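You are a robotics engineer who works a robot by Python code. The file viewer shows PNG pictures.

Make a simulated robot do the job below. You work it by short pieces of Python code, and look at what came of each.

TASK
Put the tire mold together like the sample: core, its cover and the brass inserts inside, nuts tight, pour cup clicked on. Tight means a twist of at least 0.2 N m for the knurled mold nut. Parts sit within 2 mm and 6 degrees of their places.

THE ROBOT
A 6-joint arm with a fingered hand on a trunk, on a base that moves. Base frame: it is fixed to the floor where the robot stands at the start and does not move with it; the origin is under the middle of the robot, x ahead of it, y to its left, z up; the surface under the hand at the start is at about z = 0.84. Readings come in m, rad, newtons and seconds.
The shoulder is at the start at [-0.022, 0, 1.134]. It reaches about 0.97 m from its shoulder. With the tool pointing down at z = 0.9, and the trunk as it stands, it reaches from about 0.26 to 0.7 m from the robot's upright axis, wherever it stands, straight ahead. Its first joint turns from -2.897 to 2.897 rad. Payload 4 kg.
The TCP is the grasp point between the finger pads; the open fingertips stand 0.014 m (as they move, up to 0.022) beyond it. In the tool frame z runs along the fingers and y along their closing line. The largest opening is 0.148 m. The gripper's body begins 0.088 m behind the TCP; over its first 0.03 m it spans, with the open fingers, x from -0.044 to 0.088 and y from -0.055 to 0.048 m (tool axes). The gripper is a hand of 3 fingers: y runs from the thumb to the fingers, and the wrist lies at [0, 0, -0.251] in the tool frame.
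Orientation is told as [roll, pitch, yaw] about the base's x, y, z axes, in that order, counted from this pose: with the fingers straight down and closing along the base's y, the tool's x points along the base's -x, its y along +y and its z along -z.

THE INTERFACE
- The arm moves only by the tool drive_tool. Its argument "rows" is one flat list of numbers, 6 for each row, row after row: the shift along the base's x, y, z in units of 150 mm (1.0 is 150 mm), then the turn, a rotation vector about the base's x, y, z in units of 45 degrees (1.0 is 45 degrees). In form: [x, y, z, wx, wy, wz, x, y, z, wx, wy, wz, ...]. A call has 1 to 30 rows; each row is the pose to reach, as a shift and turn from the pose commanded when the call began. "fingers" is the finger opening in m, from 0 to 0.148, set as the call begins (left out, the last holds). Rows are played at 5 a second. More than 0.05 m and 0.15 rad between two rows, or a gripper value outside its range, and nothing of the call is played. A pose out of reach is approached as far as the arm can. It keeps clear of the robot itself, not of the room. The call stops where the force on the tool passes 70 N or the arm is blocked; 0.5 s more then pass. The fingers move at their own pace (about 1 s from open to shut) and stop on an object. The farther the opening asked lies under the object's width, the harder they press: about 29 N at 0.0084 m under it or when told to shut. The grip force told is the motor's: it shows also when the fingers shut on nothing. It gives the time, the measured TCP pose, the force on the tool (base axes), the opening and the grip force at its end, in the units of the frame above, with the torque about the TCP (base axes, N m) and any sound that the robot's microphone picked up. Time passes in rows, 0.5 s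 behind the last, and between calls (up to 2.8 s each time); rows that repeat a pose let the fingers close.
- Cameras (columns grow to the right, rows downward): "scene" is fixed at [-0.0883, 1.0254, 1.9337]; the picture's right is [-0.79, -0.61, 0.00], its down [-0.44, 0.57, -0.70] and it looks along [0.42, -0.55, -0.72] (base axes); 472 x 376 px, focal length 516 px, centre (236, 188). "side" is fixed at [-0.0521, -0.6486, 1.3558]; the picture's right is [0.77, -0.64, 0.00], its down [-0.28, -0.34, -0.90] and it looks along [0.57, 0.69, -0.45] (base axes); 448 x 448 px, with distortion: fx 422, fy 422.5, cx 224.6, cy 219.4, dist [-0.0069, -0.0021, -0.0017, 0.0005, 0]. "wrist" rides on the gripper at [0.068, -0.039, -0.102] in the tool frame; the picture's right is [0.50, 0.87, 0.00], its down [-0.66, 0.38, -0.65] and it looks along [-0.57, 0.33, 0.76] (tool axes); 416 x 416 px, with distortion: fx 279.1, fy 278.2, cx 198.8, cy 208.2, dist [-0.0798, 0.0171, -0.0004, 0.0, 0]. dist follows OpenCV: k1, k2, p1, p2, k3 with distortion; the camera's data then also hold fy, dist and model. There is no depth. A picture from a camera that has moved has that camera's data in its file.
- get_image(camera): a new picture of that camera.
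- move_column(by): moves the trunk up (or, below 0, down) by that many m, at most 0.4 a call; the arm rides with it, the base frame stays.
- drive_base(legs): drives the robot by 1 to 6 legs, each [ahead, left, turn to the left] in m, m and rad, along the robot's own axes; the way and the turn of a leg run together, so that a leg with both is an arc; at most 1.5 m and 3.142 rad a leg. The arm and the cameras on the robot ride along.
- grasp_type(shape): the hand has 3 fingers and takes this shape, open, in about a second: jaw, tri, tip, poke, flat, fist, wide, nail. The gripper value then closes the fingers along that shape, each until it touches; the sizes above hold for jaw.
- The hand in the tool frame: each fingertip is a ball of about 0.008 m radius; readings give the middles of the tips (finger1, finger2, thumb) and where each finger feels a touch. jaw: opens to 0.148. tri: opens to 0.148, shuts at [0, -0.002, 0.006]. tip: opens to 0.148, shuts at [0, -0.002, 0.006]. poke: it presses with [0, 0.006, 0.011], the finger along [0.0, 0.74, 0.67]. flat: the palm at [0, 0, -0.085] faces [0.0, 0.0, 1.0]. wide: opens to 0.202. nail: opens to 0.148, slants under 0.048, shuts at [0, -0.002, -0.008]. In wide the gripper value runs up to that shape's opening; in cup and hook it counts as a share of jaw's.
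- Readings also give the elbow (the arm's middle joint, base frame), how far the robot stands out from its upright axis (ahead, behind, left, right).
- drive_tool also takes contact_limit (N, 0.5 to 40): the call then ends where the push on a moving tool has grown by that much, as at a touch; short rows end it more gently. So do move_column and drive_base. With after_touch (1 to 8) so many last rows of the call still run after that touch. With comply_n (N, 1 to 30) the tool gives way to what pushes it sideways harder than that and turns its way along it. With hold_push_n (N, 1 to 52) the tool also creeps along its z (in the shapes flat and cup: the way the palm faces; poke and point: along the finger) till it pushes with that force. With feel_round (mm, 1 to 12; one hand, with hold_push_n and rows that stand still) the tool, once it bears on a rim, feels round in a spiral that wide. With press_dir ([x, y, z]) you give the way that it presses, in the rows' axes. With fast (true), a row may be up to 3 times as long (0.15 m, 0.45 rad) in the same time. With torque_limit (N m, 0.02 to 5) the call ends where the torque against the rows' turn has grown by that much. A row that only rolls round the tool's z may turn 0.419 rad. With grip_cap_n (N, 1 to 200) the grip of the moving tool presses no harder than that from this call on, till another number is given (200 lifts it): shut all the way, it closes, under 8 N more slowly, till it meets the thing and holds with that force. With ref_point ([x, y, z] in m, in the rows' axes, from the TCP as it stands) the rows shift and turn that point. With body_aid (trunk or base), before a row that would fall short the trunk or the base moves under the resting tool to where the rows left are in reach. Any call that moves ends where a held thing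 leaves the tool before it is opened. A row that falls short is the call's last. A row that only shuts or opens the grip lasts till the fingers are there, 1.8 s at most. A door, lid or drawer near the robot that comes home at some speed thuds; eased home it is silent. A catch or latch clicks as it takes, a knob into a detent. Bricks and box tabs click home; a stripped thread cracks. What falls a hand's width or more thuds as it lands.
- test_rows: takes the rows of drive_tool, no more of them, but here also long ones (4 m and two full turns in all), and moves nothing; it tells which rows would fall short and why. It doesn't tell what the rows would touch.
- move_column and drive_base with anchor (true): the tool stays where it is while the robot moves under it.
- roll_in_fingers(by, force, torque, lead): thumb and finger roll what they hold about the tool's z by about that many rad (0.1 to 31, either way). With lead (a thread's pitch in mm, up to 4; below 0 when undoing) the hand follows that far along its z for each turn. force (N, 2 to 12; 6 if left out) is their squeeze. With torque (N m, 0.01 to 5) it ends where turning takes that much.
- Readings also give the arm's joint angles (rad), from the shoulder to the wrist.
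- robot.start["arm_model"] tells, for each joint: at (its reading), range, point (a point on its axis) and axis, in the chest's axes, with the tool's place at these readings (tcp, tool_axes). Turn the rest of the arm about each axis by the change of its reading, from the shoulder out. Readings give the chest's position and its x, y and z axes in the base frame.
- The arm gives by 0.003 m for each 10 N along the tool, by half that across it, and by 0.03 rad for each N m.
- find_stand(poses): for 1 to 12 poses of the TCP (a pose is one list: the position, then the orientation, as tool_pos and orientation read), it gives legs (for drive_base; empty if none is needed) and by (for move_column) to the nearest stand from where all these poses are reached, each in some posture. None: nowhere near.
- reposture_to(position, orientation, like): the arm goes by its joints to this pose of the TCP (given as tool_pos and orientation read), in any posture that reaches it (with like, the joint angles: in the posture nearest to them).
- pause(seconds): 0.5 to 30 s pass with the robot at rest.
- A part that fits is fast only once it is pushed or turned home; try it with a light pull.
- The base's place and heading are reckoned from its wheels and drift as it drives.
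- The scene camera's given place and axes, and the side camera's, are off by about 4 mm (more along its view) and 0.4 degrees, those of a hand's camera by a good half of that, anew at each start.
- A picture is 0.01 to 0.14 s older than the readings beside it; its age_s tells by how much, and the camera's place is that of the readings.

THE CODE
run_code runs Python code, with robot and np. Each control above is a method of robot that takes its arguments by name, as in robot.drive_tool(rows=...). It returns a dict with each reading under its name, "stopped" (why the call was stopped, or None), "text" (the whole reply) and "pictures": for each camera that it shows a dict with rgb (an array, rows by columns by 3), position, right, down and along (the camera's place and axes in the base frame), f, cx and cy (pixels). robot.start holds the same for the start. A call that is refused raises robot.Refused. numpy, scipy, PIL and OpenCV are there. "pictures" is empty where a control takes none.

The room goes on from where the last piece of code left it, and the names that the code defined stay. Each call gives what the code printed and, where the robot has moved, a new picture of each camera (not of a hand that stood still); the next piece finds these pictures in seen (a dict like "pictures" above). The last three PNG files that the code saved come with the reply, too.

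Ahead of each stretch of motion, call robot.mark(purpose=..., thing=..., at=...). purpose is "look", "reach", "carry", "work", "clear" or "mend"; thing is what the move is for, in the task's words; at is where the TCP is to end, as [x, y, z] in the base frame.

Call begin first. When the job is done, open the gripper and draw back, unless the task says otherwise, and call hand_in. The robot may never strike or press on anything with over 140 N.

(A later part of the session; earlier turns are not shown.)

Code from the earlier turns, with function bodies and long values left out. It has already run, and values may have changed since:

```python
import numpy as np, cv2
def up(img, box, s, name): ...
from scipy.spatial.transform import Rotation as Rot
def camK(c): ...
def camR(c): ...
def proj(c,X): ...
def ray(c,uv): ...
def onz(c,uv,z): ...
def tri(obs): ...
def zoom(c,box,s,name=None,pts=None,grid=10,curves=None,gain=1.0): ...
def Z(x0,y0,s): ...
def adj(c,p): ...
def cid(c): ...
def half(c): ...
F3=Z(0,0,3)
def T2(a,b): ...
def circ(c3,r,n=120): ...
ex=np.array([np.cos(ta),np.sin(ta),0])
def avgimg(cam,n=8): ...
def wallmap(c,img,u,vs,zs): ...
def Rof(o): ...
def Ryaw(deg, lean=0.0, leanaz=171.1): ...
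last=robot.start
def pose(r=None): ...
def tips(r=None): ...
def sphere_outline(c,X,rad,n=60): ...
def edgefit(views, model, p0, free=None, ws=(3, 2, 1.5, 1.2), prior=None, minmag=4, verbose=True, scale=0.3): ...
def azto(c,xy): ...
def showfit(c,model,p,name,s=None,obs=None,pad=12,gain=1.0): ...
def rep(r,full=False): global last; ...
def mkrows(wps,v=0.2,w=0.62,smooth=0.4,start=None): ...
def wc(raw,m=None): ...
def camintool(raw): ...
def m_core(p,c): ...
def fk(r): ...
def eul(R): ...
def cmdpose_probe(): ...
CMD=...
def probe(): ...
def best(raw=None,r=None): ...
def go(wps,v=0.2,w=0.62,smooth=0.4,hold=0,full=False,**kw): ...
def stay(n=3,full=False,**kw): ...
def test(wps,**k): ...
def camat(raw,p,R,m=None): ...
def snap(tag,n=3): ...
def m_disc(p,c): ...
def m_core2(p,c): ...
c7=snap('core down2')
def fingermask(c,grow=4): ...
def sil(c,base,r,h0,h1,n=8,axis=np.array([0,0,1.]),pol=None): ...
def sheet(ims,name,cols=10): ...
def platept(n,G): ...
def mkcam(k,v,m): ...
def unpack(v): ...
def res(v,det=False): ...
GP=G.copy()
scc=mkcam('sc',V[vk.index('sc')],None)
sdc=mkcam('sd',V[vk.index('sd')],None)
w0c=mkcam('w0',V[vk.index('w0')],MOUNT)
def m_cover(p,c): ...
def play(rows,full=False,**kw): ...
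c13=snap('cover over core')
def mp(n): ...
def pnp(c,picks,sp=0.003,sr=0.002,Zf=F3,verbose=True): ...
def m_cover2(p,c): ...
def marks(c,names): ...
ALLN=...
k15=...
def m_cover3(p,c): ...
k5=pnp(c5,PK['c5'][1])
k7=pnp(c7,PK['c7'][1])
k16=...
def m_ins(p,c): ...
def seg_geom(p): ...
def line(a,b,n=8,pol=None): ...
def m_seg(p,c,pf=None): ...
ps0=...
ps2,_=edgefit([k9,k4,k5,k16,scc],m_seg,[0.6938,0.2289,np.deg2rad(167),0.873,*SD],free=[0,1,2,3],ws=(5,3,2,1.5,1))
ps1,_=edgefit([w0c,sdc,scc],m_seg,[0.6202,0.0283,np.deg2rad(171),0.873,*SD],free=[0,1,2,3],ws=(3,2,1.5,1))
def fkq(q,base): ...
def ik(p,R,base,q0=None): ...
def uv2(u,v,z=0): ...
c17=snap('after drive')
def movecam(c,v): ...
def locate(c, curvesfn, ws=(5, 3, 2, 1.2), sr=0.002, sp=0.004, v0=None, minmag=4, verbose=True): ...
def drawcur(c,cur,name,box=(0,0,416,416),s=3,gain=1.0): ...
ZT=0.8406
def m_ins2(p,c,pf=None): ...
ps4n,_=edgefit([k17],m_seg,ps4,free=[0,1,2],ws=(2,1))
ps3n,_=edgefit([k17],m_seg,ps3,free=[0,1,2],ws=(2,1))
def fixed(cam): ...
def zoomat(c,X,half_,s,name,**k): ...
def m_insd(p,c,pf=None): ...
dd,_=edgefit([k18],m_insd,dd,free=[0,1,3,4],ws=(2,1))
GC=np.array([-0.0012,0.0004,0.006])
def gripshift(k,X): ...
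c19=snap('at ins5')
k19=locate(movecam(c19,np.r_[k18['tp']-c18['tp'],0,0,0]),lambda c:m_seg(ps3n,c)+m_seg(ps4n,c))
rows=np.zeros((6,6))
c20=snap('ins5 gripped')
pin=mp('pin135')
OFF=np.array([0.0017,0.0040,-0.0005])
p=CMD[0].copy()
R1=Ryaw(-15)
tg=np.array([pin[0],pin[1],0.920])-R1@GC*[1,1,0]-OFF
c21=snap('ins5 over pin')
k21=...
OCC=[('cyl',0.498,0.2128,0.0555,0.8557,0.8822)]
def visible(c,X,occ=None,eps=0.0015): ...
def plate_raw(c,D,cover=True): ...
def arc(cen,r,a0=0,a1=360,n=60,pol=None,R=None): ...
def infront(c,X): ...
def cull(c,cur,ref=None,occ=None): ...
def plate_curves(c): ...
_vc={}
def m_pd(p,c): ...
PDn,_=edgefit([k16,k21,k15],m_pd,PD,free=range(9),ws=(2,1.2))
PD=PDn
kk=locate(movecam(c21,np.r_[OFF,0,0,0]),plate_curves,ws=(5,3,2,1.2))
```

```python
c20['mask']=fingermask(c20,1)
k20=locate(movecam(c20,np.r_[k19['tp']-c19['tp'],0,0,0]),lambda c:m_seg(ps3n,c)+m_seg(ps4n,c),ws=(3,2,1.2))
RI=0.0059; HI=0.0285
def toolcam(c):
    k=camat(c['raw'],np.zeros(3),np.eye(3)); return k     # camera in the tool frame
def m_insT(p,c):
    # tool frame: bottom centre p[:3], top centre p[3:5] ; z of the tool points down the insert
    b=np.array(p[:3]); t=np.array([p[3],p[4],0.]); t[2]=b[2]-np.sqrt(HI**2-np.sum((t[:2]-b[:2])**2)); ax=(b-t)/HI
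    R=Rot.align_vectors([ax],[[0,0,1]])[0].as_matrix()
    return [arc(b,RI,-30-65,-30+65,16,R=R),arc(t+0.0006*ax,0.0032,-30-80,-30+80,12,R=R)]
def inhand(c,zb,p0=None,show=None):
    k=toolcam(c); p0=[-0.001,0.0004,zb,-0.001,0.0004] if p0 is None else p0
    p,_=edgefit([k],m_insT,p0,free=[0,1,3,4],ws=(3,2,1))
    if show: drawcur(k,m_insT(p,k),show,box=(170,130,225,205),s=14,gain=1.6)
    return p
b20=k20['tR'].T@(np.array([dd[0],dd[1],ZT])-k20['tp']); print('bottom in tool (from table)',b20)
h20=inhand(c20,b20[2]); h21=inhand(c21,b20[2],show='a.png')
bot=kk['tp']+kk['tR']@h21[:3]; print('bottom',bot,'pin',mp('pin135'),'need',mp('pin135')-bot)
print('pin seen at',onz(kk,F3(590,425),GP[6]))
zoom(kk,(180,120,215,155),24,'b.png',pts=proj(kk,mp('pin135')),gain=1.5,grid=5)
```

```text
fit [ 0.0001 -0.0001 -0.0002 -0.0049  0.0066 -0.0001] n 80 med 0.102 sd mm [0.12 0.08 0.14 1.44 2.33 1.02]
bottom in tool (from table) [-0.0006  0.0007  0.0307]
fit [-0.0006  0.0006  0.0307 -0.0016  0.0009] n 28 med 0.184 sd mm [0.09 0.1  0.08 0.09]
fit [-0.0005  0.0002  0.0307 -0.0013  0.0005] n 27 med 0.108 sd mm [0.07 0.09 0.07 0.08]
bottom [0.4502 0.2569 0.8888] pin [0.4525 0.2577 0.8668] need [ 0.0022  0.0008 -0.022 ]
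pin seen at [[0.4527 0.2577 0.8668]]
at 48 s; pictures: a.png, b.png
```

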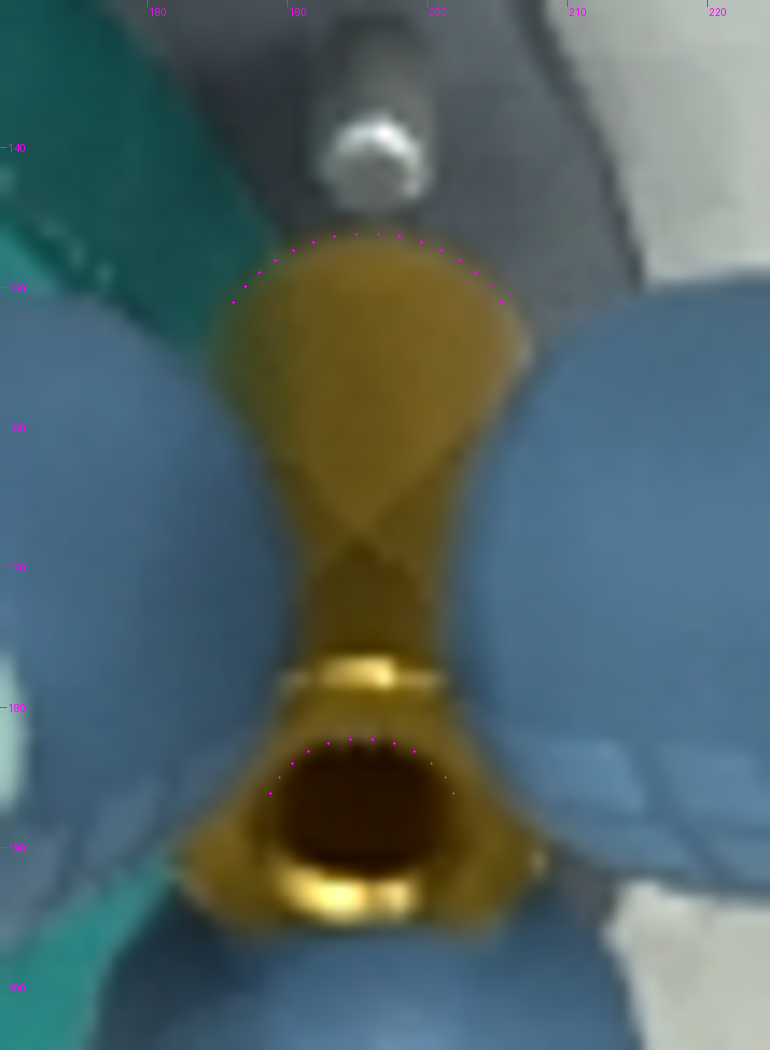

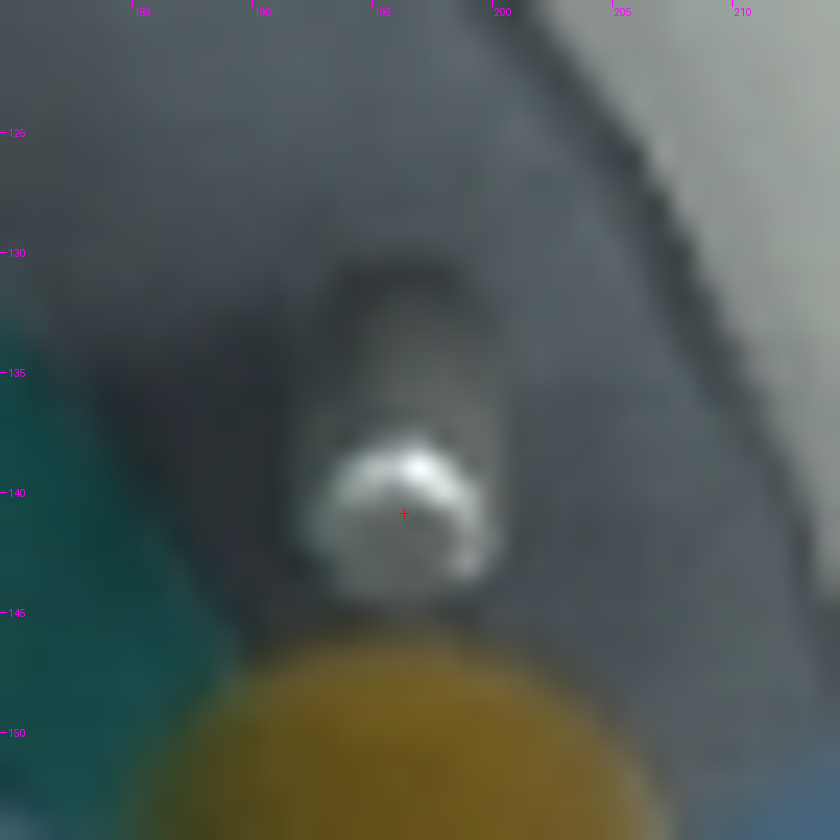

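```python
d=mp('pin135')-bot
go([(CMD[0]+[d[0]*0.8,d[1],-0.005],None,0.02),(CMD[0]+[d[0]*0.8,d[1],-0.018],None,0.025)],smooth=0.4)
def look_plate(tag,off=None,curves=None,ws=(4,3,2,1.2)):
    global OFF
    c=snap(tag); c['mask']=fingermask(c,2)
    k=locate(movecam(c,np.r_[OFF if off is None else off,0,0,0]),curves or plate_curves,ws=ws)
    OFF=k['tp']-CMD[0]; print('   tool in map',k['tp'],np.round(eul(k['tR']),2),'OFF',np.round(OFF*1000,1)); return k
OFF=kk['tp']-c21['tp']
k22=look_plate('ins5 low'); h=inhand(k22,b20[2])
bot=k22['tp']+k22['tR']@h[:3]; print('bottom',bot,'need',mp('pin135')-bot)
drawcur(k22,plate_curves(k22),'a.png')
```

```text
t 49.4 stop: None | pos [0.4516, 0.2542, 0.9021] ori [ -0.23   0.29 -15.18] F [0.0, -0.2, -0.4] T [0.02, 0.01, -0.01] gap 0.0091 grip 5.6
    touch : [[0.0047, 0.0024, 0.0056], [-0.0059, 0.003, 0.0065], [-0.0004, -0.0058, 0.0061]]
    joints allow a turn about the tool's z of : [4.363, -1.571]
   cmd [0.4513 0.2545 0.9025] [  0.   0. -15.] best-cmd mm [ 0.6 -0.2  0. ]
fit [ 0.0013 -0.0001  0.0002 -0.001   0.0025  0.003 ] n 190 med 0.152 sd mm [0.04 0.03 0.07 0.64 0.89 0.34]
   tool in map [0.453  0.2577 0.9017] [ -0.31   0.36 -15.03] OFF [ 1.8  3.3 -0.8]
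fit [-0.0007  0.0004  0.0307 -0.0013  0.0006] n 27 med 0.217 sd mm [0.08 0.11 0.08 0.13]
bottom [0.4536 0.2578 0.871 ] need [-0.0012 -0.0001 -0.0042]
at 49 s; pictures: scene, wrist, side, a.png
```

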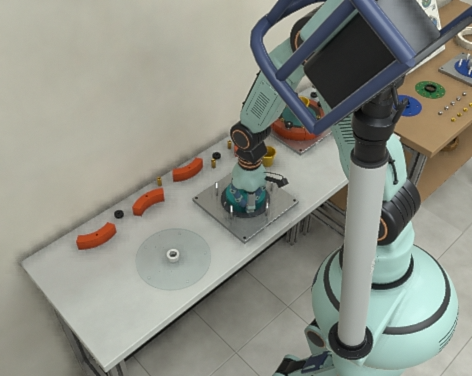

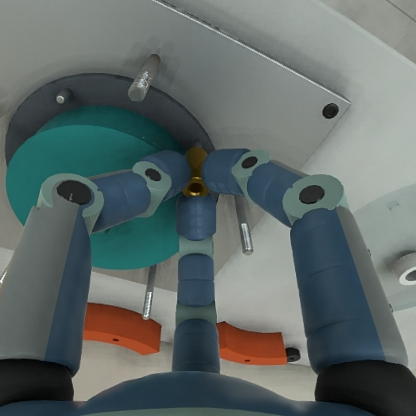

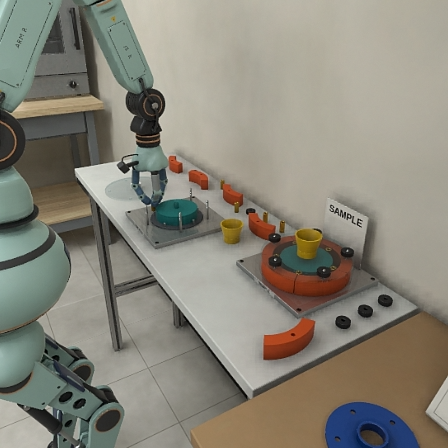

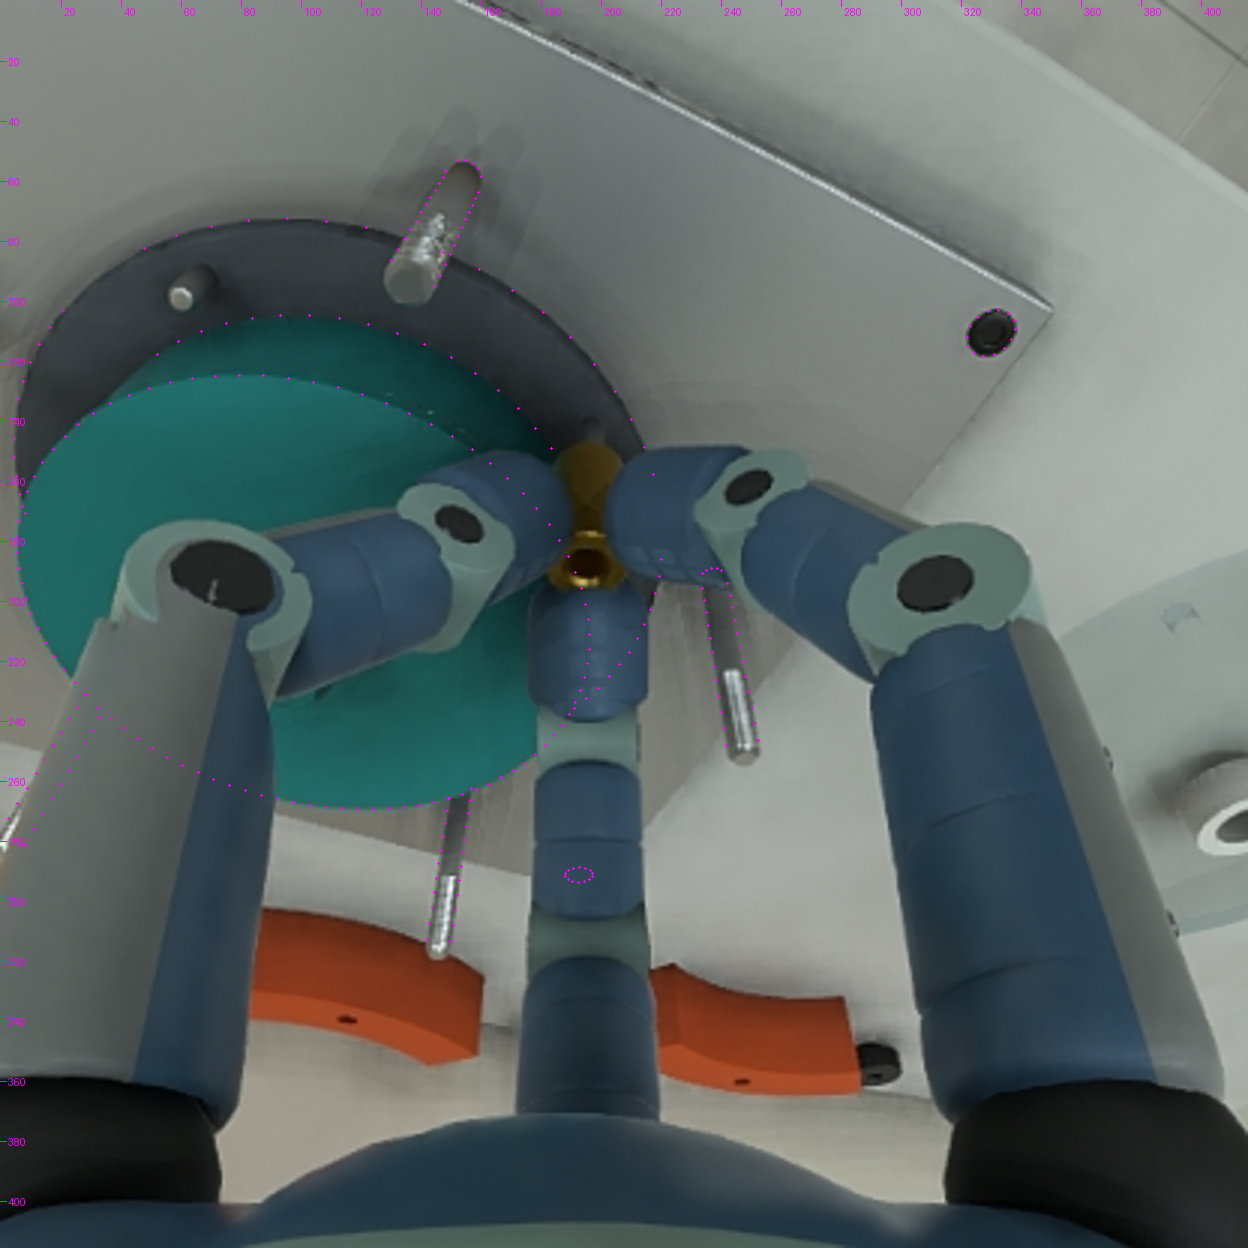

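```python
go([(CMD[0]+[-0.0006,0,-0.002],None),(CMD[0]+[-0.0006,0,-0.009],None)],v=0.008,smooth=0.2,contact_limit=2.5)
k23=look_plate('ins5 on pin'); h=inhand(k23,b20[2],show='a.png')
bot=k23['tp']+k23['tR']@h[:3]; print('bottom',bot,'need',mp('pin135')-bot)
```

```text
t 51.1 stop: stopped in row 6: the force on the tool changed by as much as was asked; the commanded pose now lies on the row's line, as far along as the tool got | pos [0.4509, 0.2549, 0.897] ori [ -0.23   0.29 -15.18] F [-0.3, 0.2, -0.2] T [0.0, 0.02, 0.02] gap 0.0095 grip 6.2
    touch : [[0.0047, 0.0033, 0.0055], [-0.0052, 0.0033, 0.0053], [-0.0009, -0.0076, 0.0065]]
    joints allow a turn about the tool's z of : [4.363, -1.571]
    stopped in row 6 : the force on the tool changed by as much as was asked; the commanded pose now lies on the row's line, as far along as the tool got
   cmd [0.4507 0.2545 0.8973] [  0.   0. -15.] best-cmd mm [0.6 0.6 0.1]
fit [-0.0002  0.0008  0.0002 -0.0004  0.0013  0.0032] n 171 med 0.146 sd mm [0.04 0.03 0.06 0.66 0.82 0.35]
   tool in map [0.4523 0.2586 0.8967] [ -0.3    0.35 -15.03] OFF [ 1.6  4.1 -0.6]
fit [-0.0005  0.0002  0.0307 -0.0013  0.0005] n 26 med 0.095 sd mm [0.06 0.09 0.08 0.1 ]
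bottom [0.4526 0.2585 0.8659] need [-0.0002 -0.0008  0.0009]
at 51 s; pictures: scene, wrist, side, a.png
```

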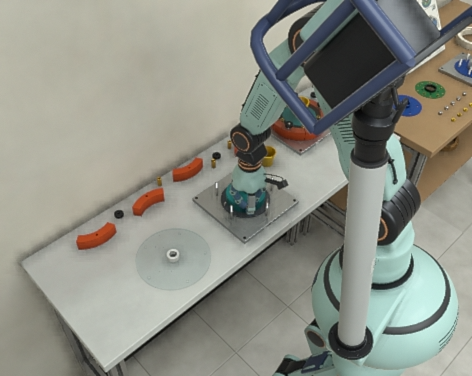

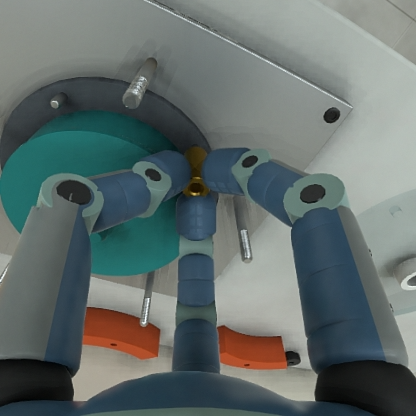

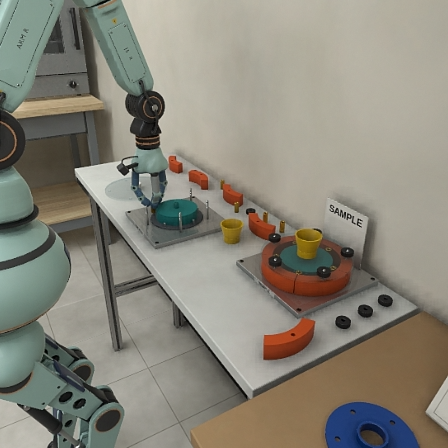

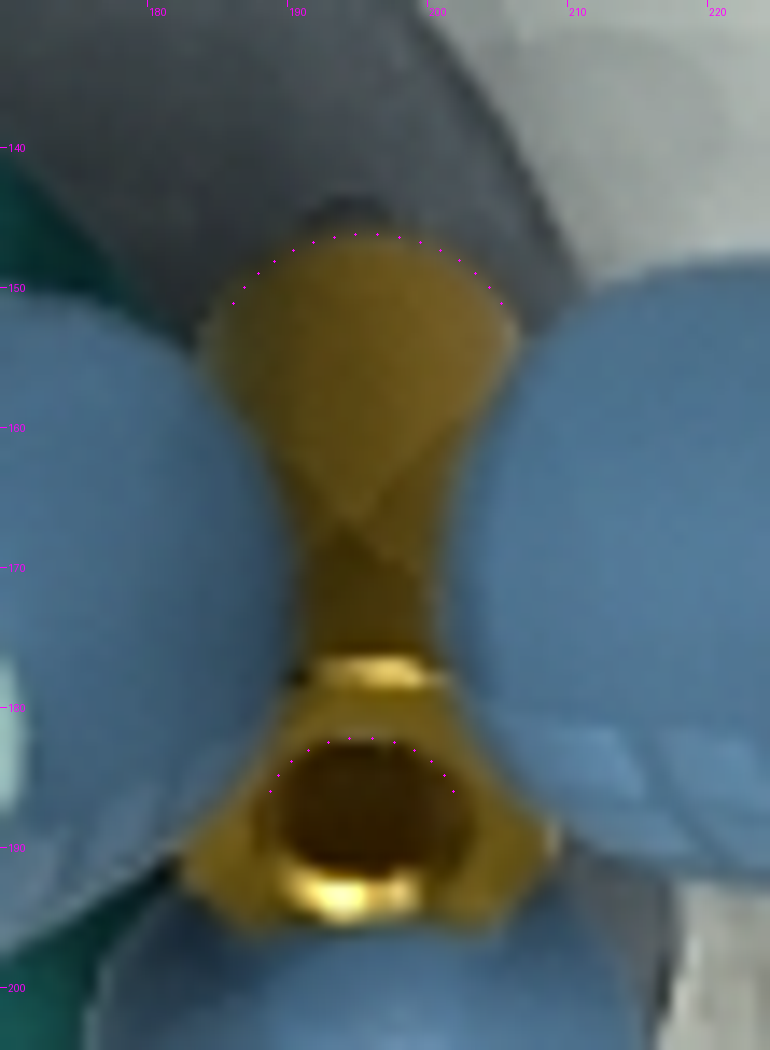

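```python
rows=np.zeros((3,6)); rows[:,1]=-0.0004/0.15
play(rows,fingers=0.0145); print(last['fingertips'])
k24=look_plate('ins5 released')
def m_insW(p,c,pf=None):
    x,y,zb=p[:3]; az=azto(c,(p if pf is None else pf)[:2])
    return [sil(c,(x,y,zb),RI,0.003,HI-0.003,10),arc((x,y,zb),RI,az-70,az+70,10),arc((x,y,zb+HI),RI,n=24)]
drawcur(k24,m_insW([*mp('pin135')[:2],0.8557],k24),'a.png',box=(160,115,235,205),s=12,gain=1.5)
```

```text
t 52.2 stop: None | pos [0.4503, 0.2543, 0.8966] ori [ -0.23   0.29 -15.18] F [0.4, 0.5, 0.9] T [-0.01, 0.01, 0.01] gap 0.0131 grip 0.1
    mean force : [-0.61, 0.06, 0.52]
    touch : [None, None, [-0.0039, -0.0149, 0.0147]]
    joints allow a turn about the tool's z of : [4.363, -1.571]
   cmd [0.4507 0.2541 0.8973] [  0.   0. -15.] best-cmd mm [-0.4  0.2 -0. ]
[[0.0122, 0.0055, 0.0059], [-0.0126, 0.0071, 0.0061], [0.0003, -0.0141, 0.0059]]
fit [-0.0009 -0.0001  0.0001 -0.0008  0.0016  0.0031] n 173 med 0.177 sd mm [0.03 0.03 0.07 0.68 0.78 0.36]
   tool in map [0.4514 0.2581 0.8967] [ -0.29   0.34 -15.02] OFF [ 0.7  4.  -0.5]
at 52 s; pictures: scene, wrist, side, a.png
```

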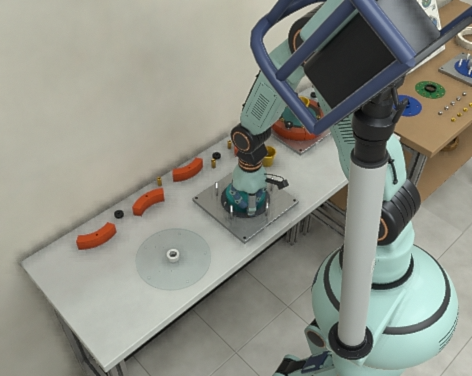

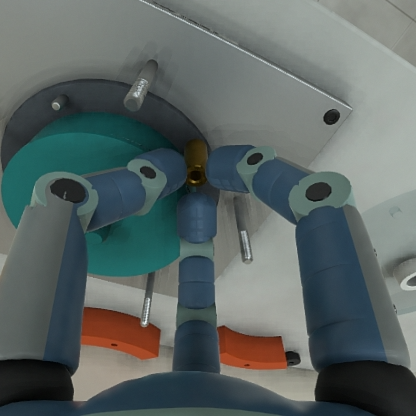

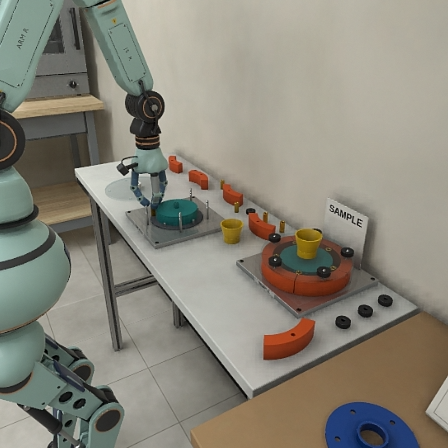

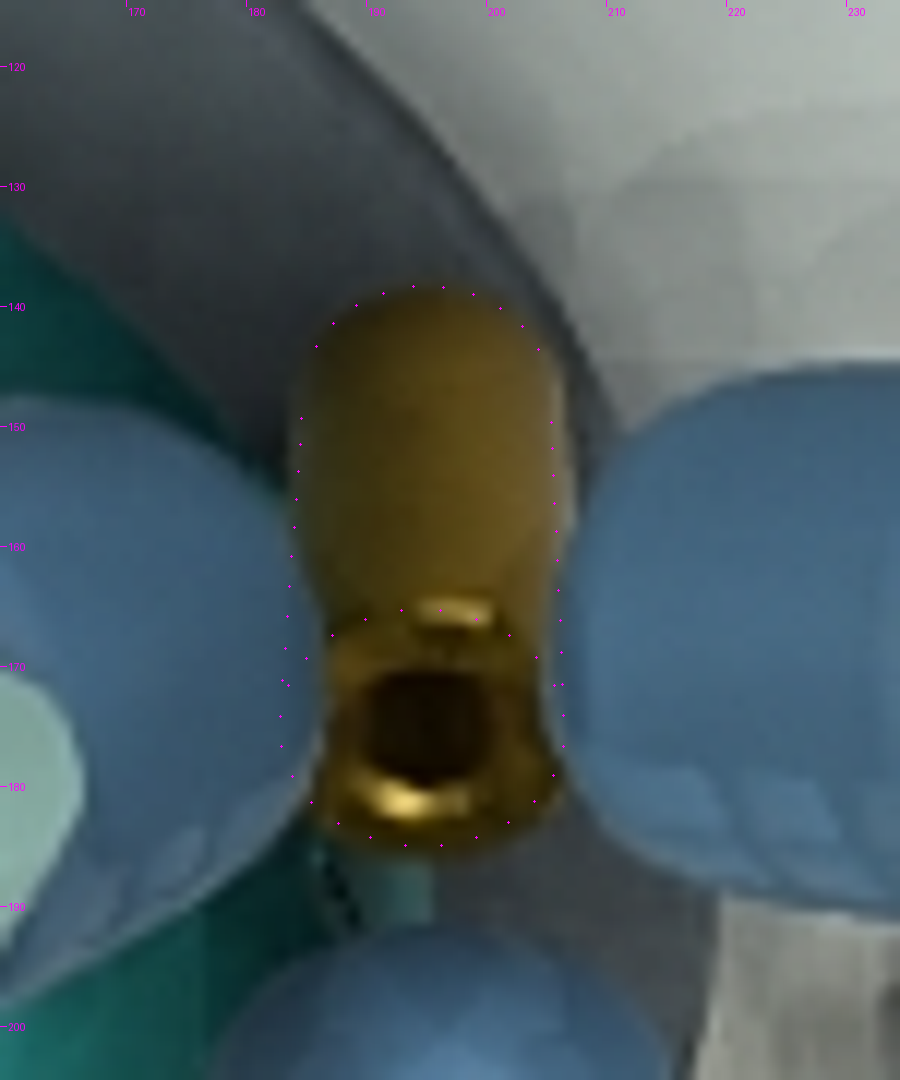

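```python
def jointpt(c,uv,azf,side):
    # joint cap seen at uv; finger plane azimuth azf (tool), cap offset toward the camera
    k=toolcam(c); v=ray(k,uv)[0]; e=np.array([np.cos(azf),np.sin(azf),0]); n=np.array([-e[1],e[0],0]); 
    if n@k['position']<0: n=-n
    t=(side-n@k['position'])/(n@v); X=k['position']+t*v; return np.round([X@e,X[2]],4)
a1=np.deg2rad(30)
print('tip 0.022: mid',jointpt(c19,(328,190),a1,0.0115),'dist',jointpt(c19,(266,155),a1,0.0105))
print('tip grip : mid',jointpt(c21,F3(935,585),a1,0.0115),'dist',jointpt(c21,F3(749,488),a1,0.0105))
print('core grip: mid',jointpt(c7,F3(1250,540),a1,0.0115),'dist',jointpt(c7,F3(1081,357),a1,0.0105))
print('open     : mid',jointpt(c17,F3(1228,541),a1,0.0115),'dist',jointpt(c17,F3(1171,331),a1,0.0105))
print('nail grip: mid',jointpt(c13,F3(1047,555),a1,0.0115),'dist',jointpt(c13,F3(790,490),a1,0.0105))
i4,_=edgefit([k7,k5,scc,sdc],m_ins2,[0.738,0.313,ZT],free=[0,1],ws=(3,2,1))
i1,_=edgefit([scc,w0c],m_ins2,[0.6736,-0.0077,ZT],free=[0,1],ws=(2,1))
i2,_=edgefit([scc,sdc,w0c],m_ins2,[0.677,0.057,ZT],free=[0,1],ws=(2,1))
i3=np.array([0.6612,0.1566,ZT]); print([round(float(ex@p),4) for p in (i1,i2,i3,i4)])
```

```text
tip 0.022: mid [ 0.0475 -0.0447] dist [ 0.0354 -0.0151]
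tip grip : mid [ 0.0431 -0.0439] dist [ 0.0289 -0.0147]
core grip: mid [ 0.0655 -0.0523] dist [ 0.0671 -0.0186]
open     : mid [ 0.0642 -0.0516] dist [ 0.0753 -0.021 ]
nail grip: mid [ 0.0525 -0.0456] dist [ 0.0335 -0.0188]
fit [0.738  0.3126 0.8406] n 81 med 0.105 sd mm [0.19 0.11]
fit [ 0.6727 -0.0069  0.8406] n 75 med 0.109 sd mm [0.18 0.13]
fit [0.6766 0.0577 0.8406] n 113 med 0.196 sd mm [0.19 0.15]
[0.6657, 0.6595, 0.629, 0.6807]
at 52 s; pictures: none, as the robot has not moved
```

```python
def handpts(p,R,opening):
    rt=opening/2+0.008; xs=[0.0125,0.019,0.06,0.082]
    mid=(np.interp(rt,xs,[.043,.0475,.066,.066]),np.interp(rt,xs,[-.040,-.041,-.048,-.048])); dis=(np.interp(rt,xs,[.029,.0354,.068,.076]),np.interp(rt,xs,[-.011,-.012,-.016,-.018]))
    P=[];Rr=[];N=[]
    for nm,a in (('f1',30),('f2',150),('th',270)):
        e=np.array([np.cos(np.deg2rad(a)),np.sin(np.deg2rad(a)),0]); z=np.array([0,0,1.])
        J=[(rt,0.006,0.008),(rt+(dis[0]-rt)*.3,0.006+(dis[1]-.006)*.3,0.0098),(*dis,0.0105),(*mid,0.0115),(0.037,-0.092,0.012)]
        for A,B in zip(J[:-1],J[1:]):
            for t in np.linspace(0,1,6): q=np.array(A)*(1-t)+np.array(B)*t; P.append(e*q[0]+z*q[1]); Rr.append(q[2]); N.append(nm)
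    for zz in (-0.092,-0.11,-0.13,-0.2,-0.25,-0.29):
        for a in np.linspace(0,2*np.pi,24,endpoint=False): P.append([0.044*np.cos(a),0.044*np.sin(a),zz]); Rr.append(0.004); N.append('body')
    P.append([0.072,-0.041,-0.108]); Rr.append(0.017); N.append('cam')
    return p+np.array(P)@R.T,np.array(Rr),N
def sd_cyl(P,x,y,r,z0,z1):
    a=np.hypot(P[:,0]-x,P[:,1]-y)-r; b=np.maximum(z0-P[:,2],P[:,2]-z1); return np.hypot(np.maximum(a,0),np.maximum(b,0))+np.minimum(np.maximum(a,b),0)
def sd_seg(P,ps):
    o,R=seg_geom(ps); Q=(P-o)@R; rr=np.hypot(Q[:,0],Q[:,1]); an=np.abs(np.arctan2(Q[:,1],Q[:,0])); ex_=np.maximum(an-ps[7],0)
    rp=rr*np.cos(ex_); t=np.where(ex_<np.pi/2,rr*np.sin(ex_),rr); a=np.maximum(ps[4]-rp,rp-ps[5]); b=np.maximum(Q[:,2],-ps[6]-Q[:,2])
    return np.sqrt(np.maximum(a,0)**2+t**2+np.maximum(b,0)**2)+np.where(t>0,0,np.minimum(np.maximum(a,b),0))
W={'seg0':('seg',ps0),'seg1':('seg',ps1),'seg2':('seg',ps2),'seg3':('seg',ps3n),'seg4':('seg',ps4n),
   'cup':('cyl',0.5448,0.0411,0.026,ZT,0.887),'core':('cyl',0.4975,0.2128,0.055,0.85,0.8829),'knob':('cyl',0.4975,0.2128,0.007,0.85,0.897),
   'nutD':('cyl',0.6806,0.1182,0.013,ZT,0.852),'nutE':('cyl',0.743,0.4714,0.013,ZT,0.852),'sample':('cyl',0.5685,-0.174,0.098,ZT,0.905),'sampcup':('cyl',0.5685,-0.174,0.026,ZT,0.938)}
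for n,q in (('ins1',i1),('ins2',i2),('ins3',i3),('ins4',i4)): W[n]=('cyl',q[0],q[1],0.006,ZT,ZT+HI)
for a in (27,99,171,243,315): W['st%d'%a]=('cyl',*mp('st%d'%a)[:2],0.003,0.85,0.9065)
W['in135']=('cyl',*mp('pin135')[:2],0.006,0.85,0.8842)
def clear(p,R,opening,skip=(),top=3):
    P,Rr,N=handpts(np.array(p,float),R,opening); out=[]
    ds={'wall':0.717-P@ex,'table':P[:,2]-ZT}
    for n,o in W.items():
        if n in skip: continue
        ds[n]=sd_seg(P,o[1]) if o[0]=='seg' else sd_cyl(P,*o[1:])
    for n,d in ds.items():
        if n in skip: continue
        d=d-Rr; i=d.argmin(); out.append((round(d[i]*1000,1),n,N[i]))
    return [(float(a),b,c) for a,b,c in sorted(out)[:top]]
def tcpfor(X,R): return np.array(X)-R@np.array([0,0,0.006])
for n,q,cands in (('ins4',i4,[(21,8),(21,10),(26,10),(21,12)]),('ins3',i3,[(y,0) for y in (-120,-100,-80,-60,-40,-20,0,20)]),('ins2',i2,[(-49,0),(-49,4),(-49,6),(-60,5),(-70,3),(-30,3),(-20,3)]),('ins1',i1,[(21,0),(6,0),(6,3),(21,3),(0,4),(-15,4)])):
    for y,l in cands:
        R=Ryaw(y,l); print(n,y,l,clear(tcpfor([q[0],q[1],ZT+0.0247],R),R,0.020,skip=(n,'table')))
```

```text
ins4 21 8 [(2.4, 'wall', 'body'), (8.6, 'seg3', 'f1'), (17.3, 'seg2', 'th')]
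ins4 21 10 [(6.0, 'wall', 'body'), (8.2, 'seg3', 'f1'), (17.1, 'seg2', 'th')]
ins4 26 10 [(6.1, 'wall', 'body'), (11.0, 'seg3', 'f1'), (19.7, 'seg2', 'th')]
ins4 21 12 [(7.9, 'seg3', 'f1'), (9.6, 'wall', 'body'), (16.8, 'seg2', 'th')]
ins3 -120 0 [(-4.9, 'seg2', 'f1'), (12.0, 'nutD', 'f2'), (36.8, 'seg1', 'f2')]
ins3 -100 0 [(-3.7, 'seg2', 'f1'), (9.8, 'nutD', 'f2'), (40.0, 'wall', 'body')]
ins3 -80 0 [(2.5, 'seg2', 'f1'), (10.2, 'nutD', 'f2'), (40.1, 'wall', 'body')]
ins3 -60 0 [(11.8, 'seg2', 'f1'), (13.2, 'nutD', 'f2'), (32.8, 'wall', 'f2')]
ins3 -40 0 [(12.6, 'seg2', 'f2'), (18.0, 'nutD', 'f2'), (29.7, 'wall', 'f2')]
ins3 -20 0 [(3.6, 'seg2', 'f2'), (16.3, 'nutD', 'th'), (32.2, 'wall', 'f2')]
ins3 0 0 [(-4.9, 'seg2', 'f2'), (12.0, 'nutD', 'th'), (36.8, 'seg1', 'th')]
ins3 20 0 [(-3.7, 'seg2', 'f2'), (9.8, 'nutD', 'th'), (40.0, 'wall', 'body')]
ins2 -49 0 [(-0.1, 'wall', 'f2'), (6.8, 'seg1', 'th'), (21.9, 'nutD', 'f1')]
ins2 -49 4 [(3.3, 'wall', 'f2'), (5.3, 'seg1', 'th'), (21.5, 'nutD', 'f1')]
ins2 -49 6 [(4.4, 'seg1', 'th'), (5.0, 'wall', 'f2'), (21.3, 'nutD', 'f1')]
ins2 -60 5 [(0.0, 'seg1', 'th'), (6.6, 'wall', 'f2'), (20.7, 'nutD', 'f1')]
ins2 -70 3 [(-2.9, 'seg1', 'th'), (8.4, 'wall', 'f2'), (21.0, 'nutD', 'f1')]
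ins2 -30 3 [(2.2, 'wall', 'f2'), (6.9, 'seg1', 'f1'), (23.9, 'ins1', 'th')]
ins2 -20 3 [(2.9, 'seg1', 'f1'), (4.2, 'wall', 'f2'), (20.3, 'ins1', 'th')]
ins1 21 0 [(0.5, 'seg1', 'f1'), (3.3, 'wall', 'body'), (28.0, 'ins2', 'f2')]
ins1 6 0 [(3.3, 'wall', 'body'), (3.4, 'seg1', 'f1'), (35.9, 'ins2', 'f2')]
ins1 6 3 [(1.5, 'seg1', 'f1'), (8.5, 'wall', 'body'), (35.8, 'ins2', 'f2')]
ins1 21 3 [(-1.2, 'seg1', 'f1'), (8.5, 'wall', 'body'), (27.8, 'ins2', 'f2')]
ins1 0 4 [(2.3, 'seg1', 'f1'), (6.8, 'wall', 'f2'), (38.8, 'ins2', 'f2')]
ins1 -15 4 [(0.4, 'wall', 'f2'), (6.9, 'seg1', 'f1'), (34.8, 'ins2', 'f1')]
at 52 s; pictures: none, as the robot has not moved
```

```python
OFFW=np.array([0.0022,0.0042,-0.0004])
def reach_ins(q,R,via,tag,curves):
    global OFF
    X=np.array([q[0],q[1],ZT+0.0247]); g=X-R@GC
    robot.mark(purpose='reach',thing='brass insert',at=list(g-OFFW))
    tg=g+[0,0,0.026]-OFFW
    go(via+[(tg-0.012*ex+[0,0,0.022],R),(tg,None,0.05)],fingers=0.021,smooth=0.6)
    c=snap(tag); c['mask']=fingermask(c,2)
    k=locate(movecam(c,np.r_[OFFW,0,0,0]),curves,ws=(5,3,2,1.2))
    j,_=edgefit([k],m_insW,[q[0],q[1],ZT],free=[0,1],ws=(4,2,1))
    drawcur(k,curves(k)+m_insW(j,k),'a.png'); print('OFF',np.round((k['tp']-CMD[0])*1000,1),'tips',last['fingertips'])
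    return k,j
p=CMD[0].copy()
k25,j4=reach_ins(i4,Ryaw(24,10),[(p+[0,0,0.012],None,0.08),(p+[0.01,0.003,0.05],None,0.15),([0.62,0.29,0.95],Ryaw(15,8))],'above ins4',lambda c:m_seg(ps3n,c)+m_seg(ps2,c))
print(gripshift(k25,[j4[0],j4[1],ZT+0.0243]))
```

```text
t 55.7 stop: None | pos [0.7334, 0.3067, 0.8976] ori [-5.5  -8.31 24.47] F [0.1, 0.0, -1.2] T [0.02, -0.01, 0.04] gap 0.0215 grip 0.1
    joints allow a turn about the tool's z of : [4.712, -1.047]
   cmd [0.7338 0.3077 0.8975] [-5.47 -8.38 24.4 ] best-cmd mm [ 0.2 -0.5  0.3]
fit [ 0.0011 -0.0014  0.0009 -0.0215  0.0268  0.0016] n 64 med 0.239 sd mm [0.23 0.09 0.34 2.74 5.71 1.38]
fit [0.7381 0.313  0.8406] n 28 med 0.14 sd mm [0.06 0.06]
OFF [3.3 2.8 0.5] tips [[0.0164, 0.0091, 0.0062], [-0.016, 0.0093, 0.0066], [0.0, -0.0183, 0.0067]]
[-0.0007  0.0019 -0.0272]
at 56 s; pictures: scene, wrist, side, a.png
```

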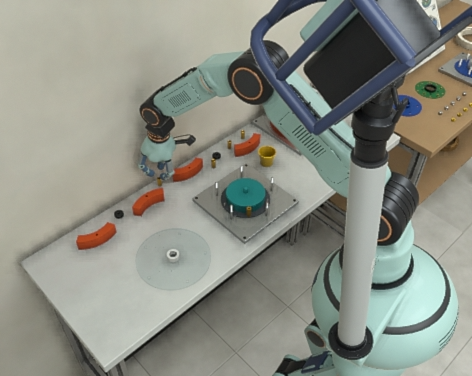

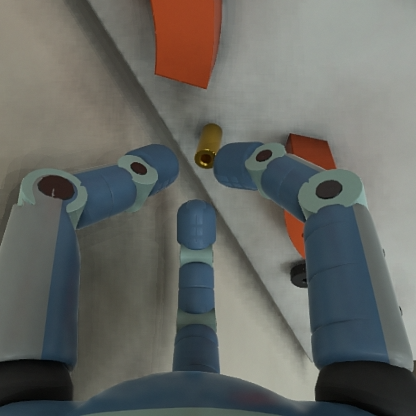

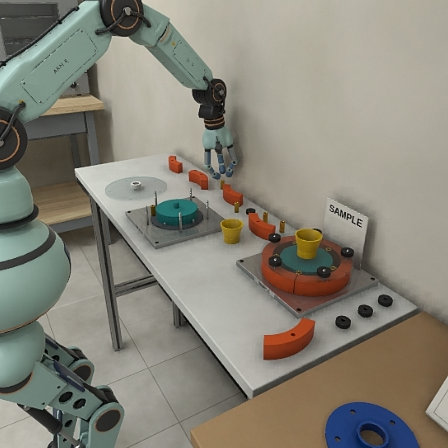

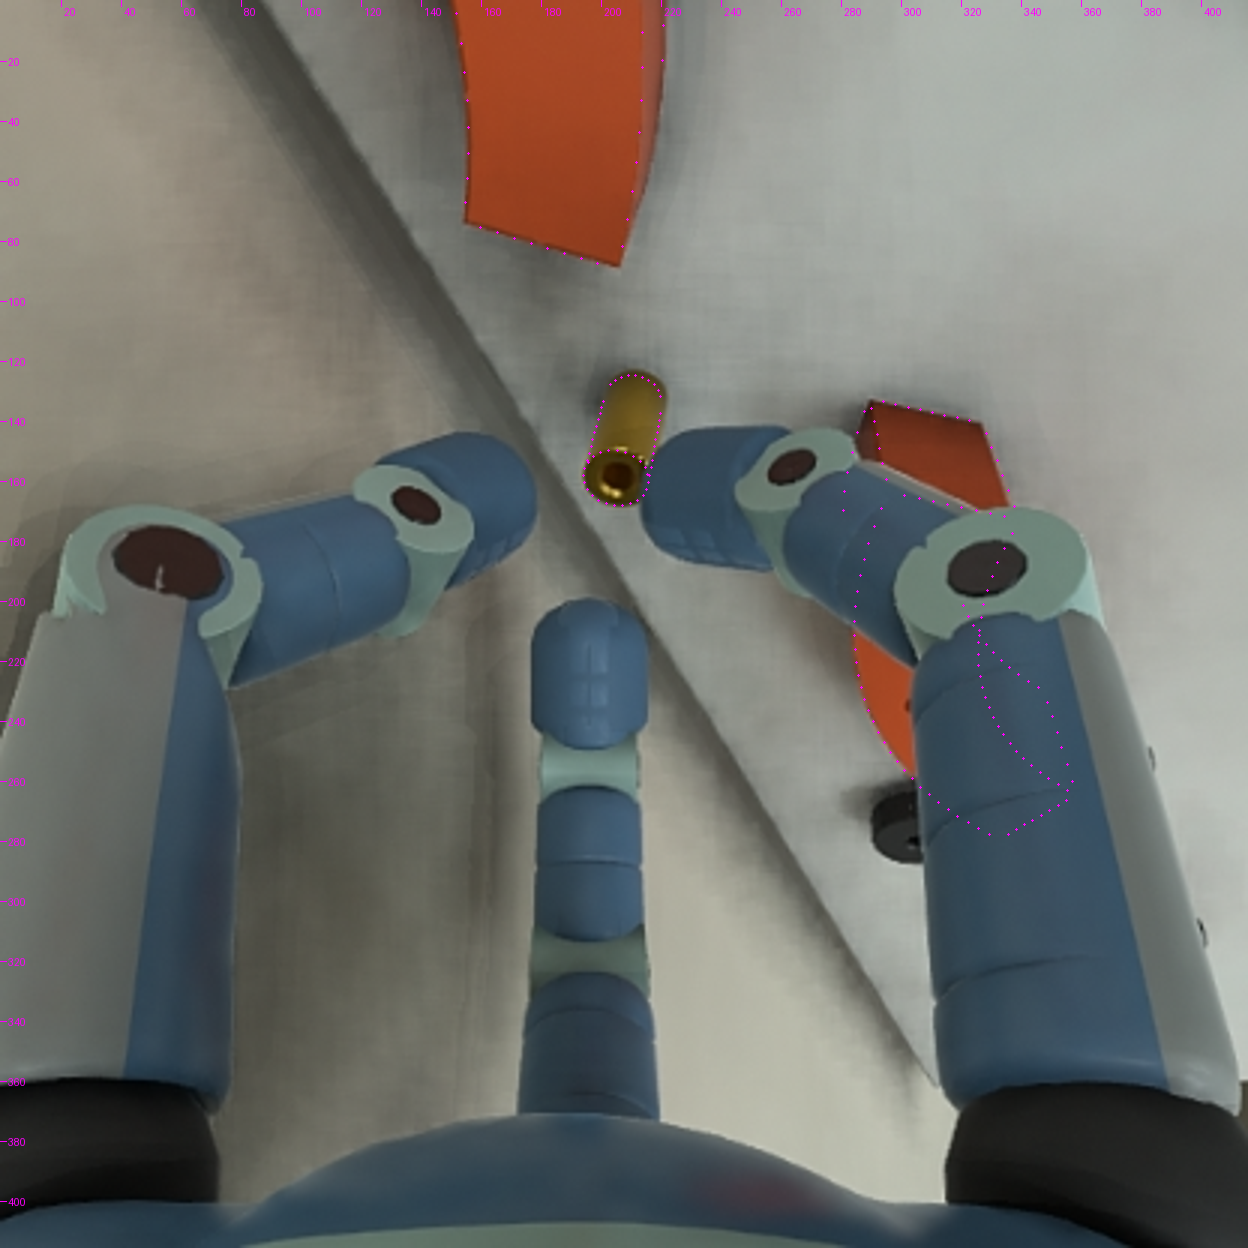

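```python
def locate(c,curvesfn,ws=(5,3,2,1.2),sr=0.0012,sp=0.003,v0=None,minmag=4,verbose=True,sz=None):
    cur=curvesfn(c); o=c['tp']; S=np.r_[sp,sp,sz or sp,sr,sr,sr*2]
    def model(p,cc):
        Ri=Rot.from_rotvec(p[3:6]).as_matrix()
        return [((X-o-p[:3])@Ri+o,T@Ri,pol) for X,T,pol in cur]
    p,obs=edgefit([c],model,np.zeros(6) if v0 is None else v0,ws=ws,prior=lambda p:np.tile(p/S*0.6/20,400),minmag=minmag,verbose=False)
    if verbose: print('locate',np.round(p*1000,2),'n',sum(o[2].sum() for o in obs))
    return movecam(c,p)
c25=camat(k25['raw'],CMD[0].copy(),k25['raw']['best'][1]); c25['mask']=k25['mask']
ka=movecam(c25,np.r_[OFFW,0,0,0]); ja,_=edgefit([ka],m_insW,j4,free=[0,1],ws=(4,2,1)); print(gripshift(ka,[ja[0],ja[1],ZT+0.0243]))
kb=locate(ka,lambda c:m_seg(ps3n,c)+m_seg(ps2,c)); jb,_=edgefit([kb],m_insW,j4,free=[0,1],ws=(4,2,1)); print(gripshift(kb,[jb[0],jb[1],ZT+0.0243]))
jc,_=edgefit([ka],m_insW,ja,free=[0,1,2],ws=(2,1))
drawcur(ka,m_insW(ja,ka),'a.png',box=(180,110,235,180),s=14,gain=1.5)
```

```text
fit [0.7371 0.3145 0.8406] n 39 med 0.274 sd mm [0.11 0.06]
[-0.0008  0.0019 -0.0264]
locate [-0.2  -2.84  1.39 -0.02  0.09  2.13] n 52
fit [0.7377 0.3123 0.8406] n 36 med 0.293 sd mm [0.1  0.07]
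[-0.      0.0025 -0.0278]
fit [0.7354 0.313  0.8442] n 43 med 0.199 sd mm [0.27 0.24 0.51]
at 56 s; pictures: a.png
```

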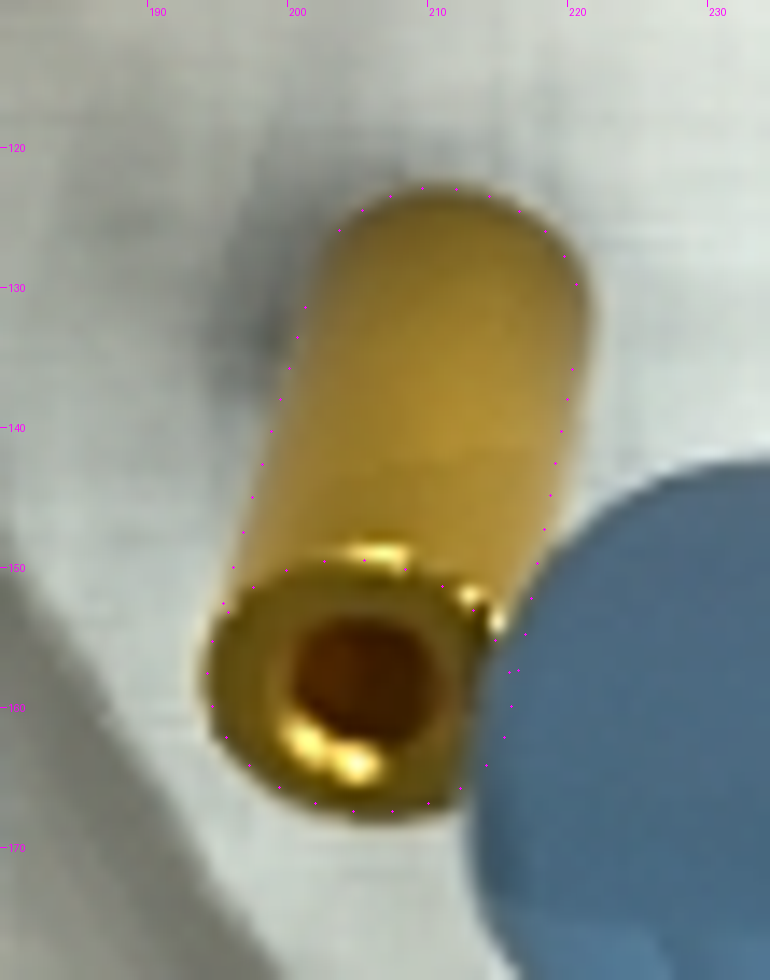

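```python
GC=np.array([-0.0013,0.00055,0.006]); RI=0.0060; HI=0.0287
def down_and_pinch(k,j,depth,tag,cap=6):
    # k: camera located in the map at the present pose; j: insert foot
    off=k['tp']-CMD[0]; d=gripshift(k,[j[0],j[1],ZT+HI-depth])
    go([(CMD[0]+[d[0]*.85,d[1]*.85,-0.011],None,0.04),(CMD[0]+[d[0]*.85,d[1]*.85,d[2]],None,0.03)],smooth=0.4)
    c=snap(tag); c['mask']=fingermask(c,1); k2=movecam(c,np.r_[off,0,0,0])
    j2,_=edgefit([k2],m_insW,j,free=[0,1],ws=(4,2,1)); e=gripshift(k2,[j2[0],j2[1],ZT+HI-depth]); print('left',np.round(e*1000,2))
    im1=drawcur(k2,m_insW(j2,k2),None,box=(160,125,235,215),s=8,gain=1.4)
    assert np.abs(e[:2]).max()<0.003
    rows=np.zeros((6,6)); rows[:,:2]=e[:2]*0.7/0.15
    play(rows,fingers=0.0,grip_cap_n=cap)
    c=snap(tag+' gripped'); k3=movecam(c,np.r_[off,0,0,0])
    zb=(k3['tR'].T@(np.array([j2[0],j2[1],ZT])-k3['tp'])); print('foot in tool',zb)
    ax=k3['tR'].T@np.array([0,0,1.]); h=inhand(c,zb[2],p0=[zb[0],zb[1],zb[2],*(zb+ax*HI)[:2]]); kt=toolcam(c)
    im2=drawcur(kt,m_insT(h,kt),None,box=(160,125,235,215),s=8,gain=1.4); sheet([im1,im2],'a.png',2)
    return h
kk=movecam(c25,np.r_[OFFW+[0,0,0.0006],0,0,0]); jj,_=edgefit([kk],m_insW,ja,free=[0,1],ws=(2,1))
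h4=down_and_pinch(kk,jj,0.0045,'at ins4')
```

```text
fit [0.7374 0.3148 0.8406] n 41 med 0.251 sd mm [0.08 0.05]
t 57.3 stop: None | pos [0.734, 0.3095, 0.8699] ori [-5.56 -8.14 24.35] F [0.9, 0.1, 0.3] T [0.02, 0.01, 0.01] gap 0.0215 grip 0.1
    joints allow a turn about the tool's z of : [4.712, -1.047]
   cmd [0.7333 0.3095 0.8704] [-5.47 -8.38 24.4 ] best-cmd mm [ 0.9  0.1 -0.1]
fit [0.7369 0.3143 0.8406] n 42 med 0.278 sd mm [0.06 0.06]
left [-0.62 -0.21  0.  ]
t 59.2 stop: None | pos [0.7341, 0.3095, 0.8701] ori [-5.44 -8.25 24.35] F [-0.3, -0.3, 0.6] T [0.0, -0.02, 0.0] gap 0.0102 grip 5.8
    mean force : [0.13, -0.17, 0.08]
    touch : [[0.0053, 0.0036, 0.0058], [-0.0062, 0.0029, 0.0054], [-0.0013, -0.0065, 0.0043]]
    joints allow a turn about the tool's z of : [4.712, -1.047]
   cmd [0.7329 0.3093 0.8704] [-5.47 -8.38 24.4 ] best-cmd mm [1.6 0.3 0.4]
foot in tool [0.0024 0.0028 0.0298]
fit [ 0.001   0.003   0.0298 -0.0005 -0.0004] n 24 med 0.164 sd mm [0.09 0.13 0.08 0.08]
at 59 s; pictures: scene, wrist, side, a.png
```

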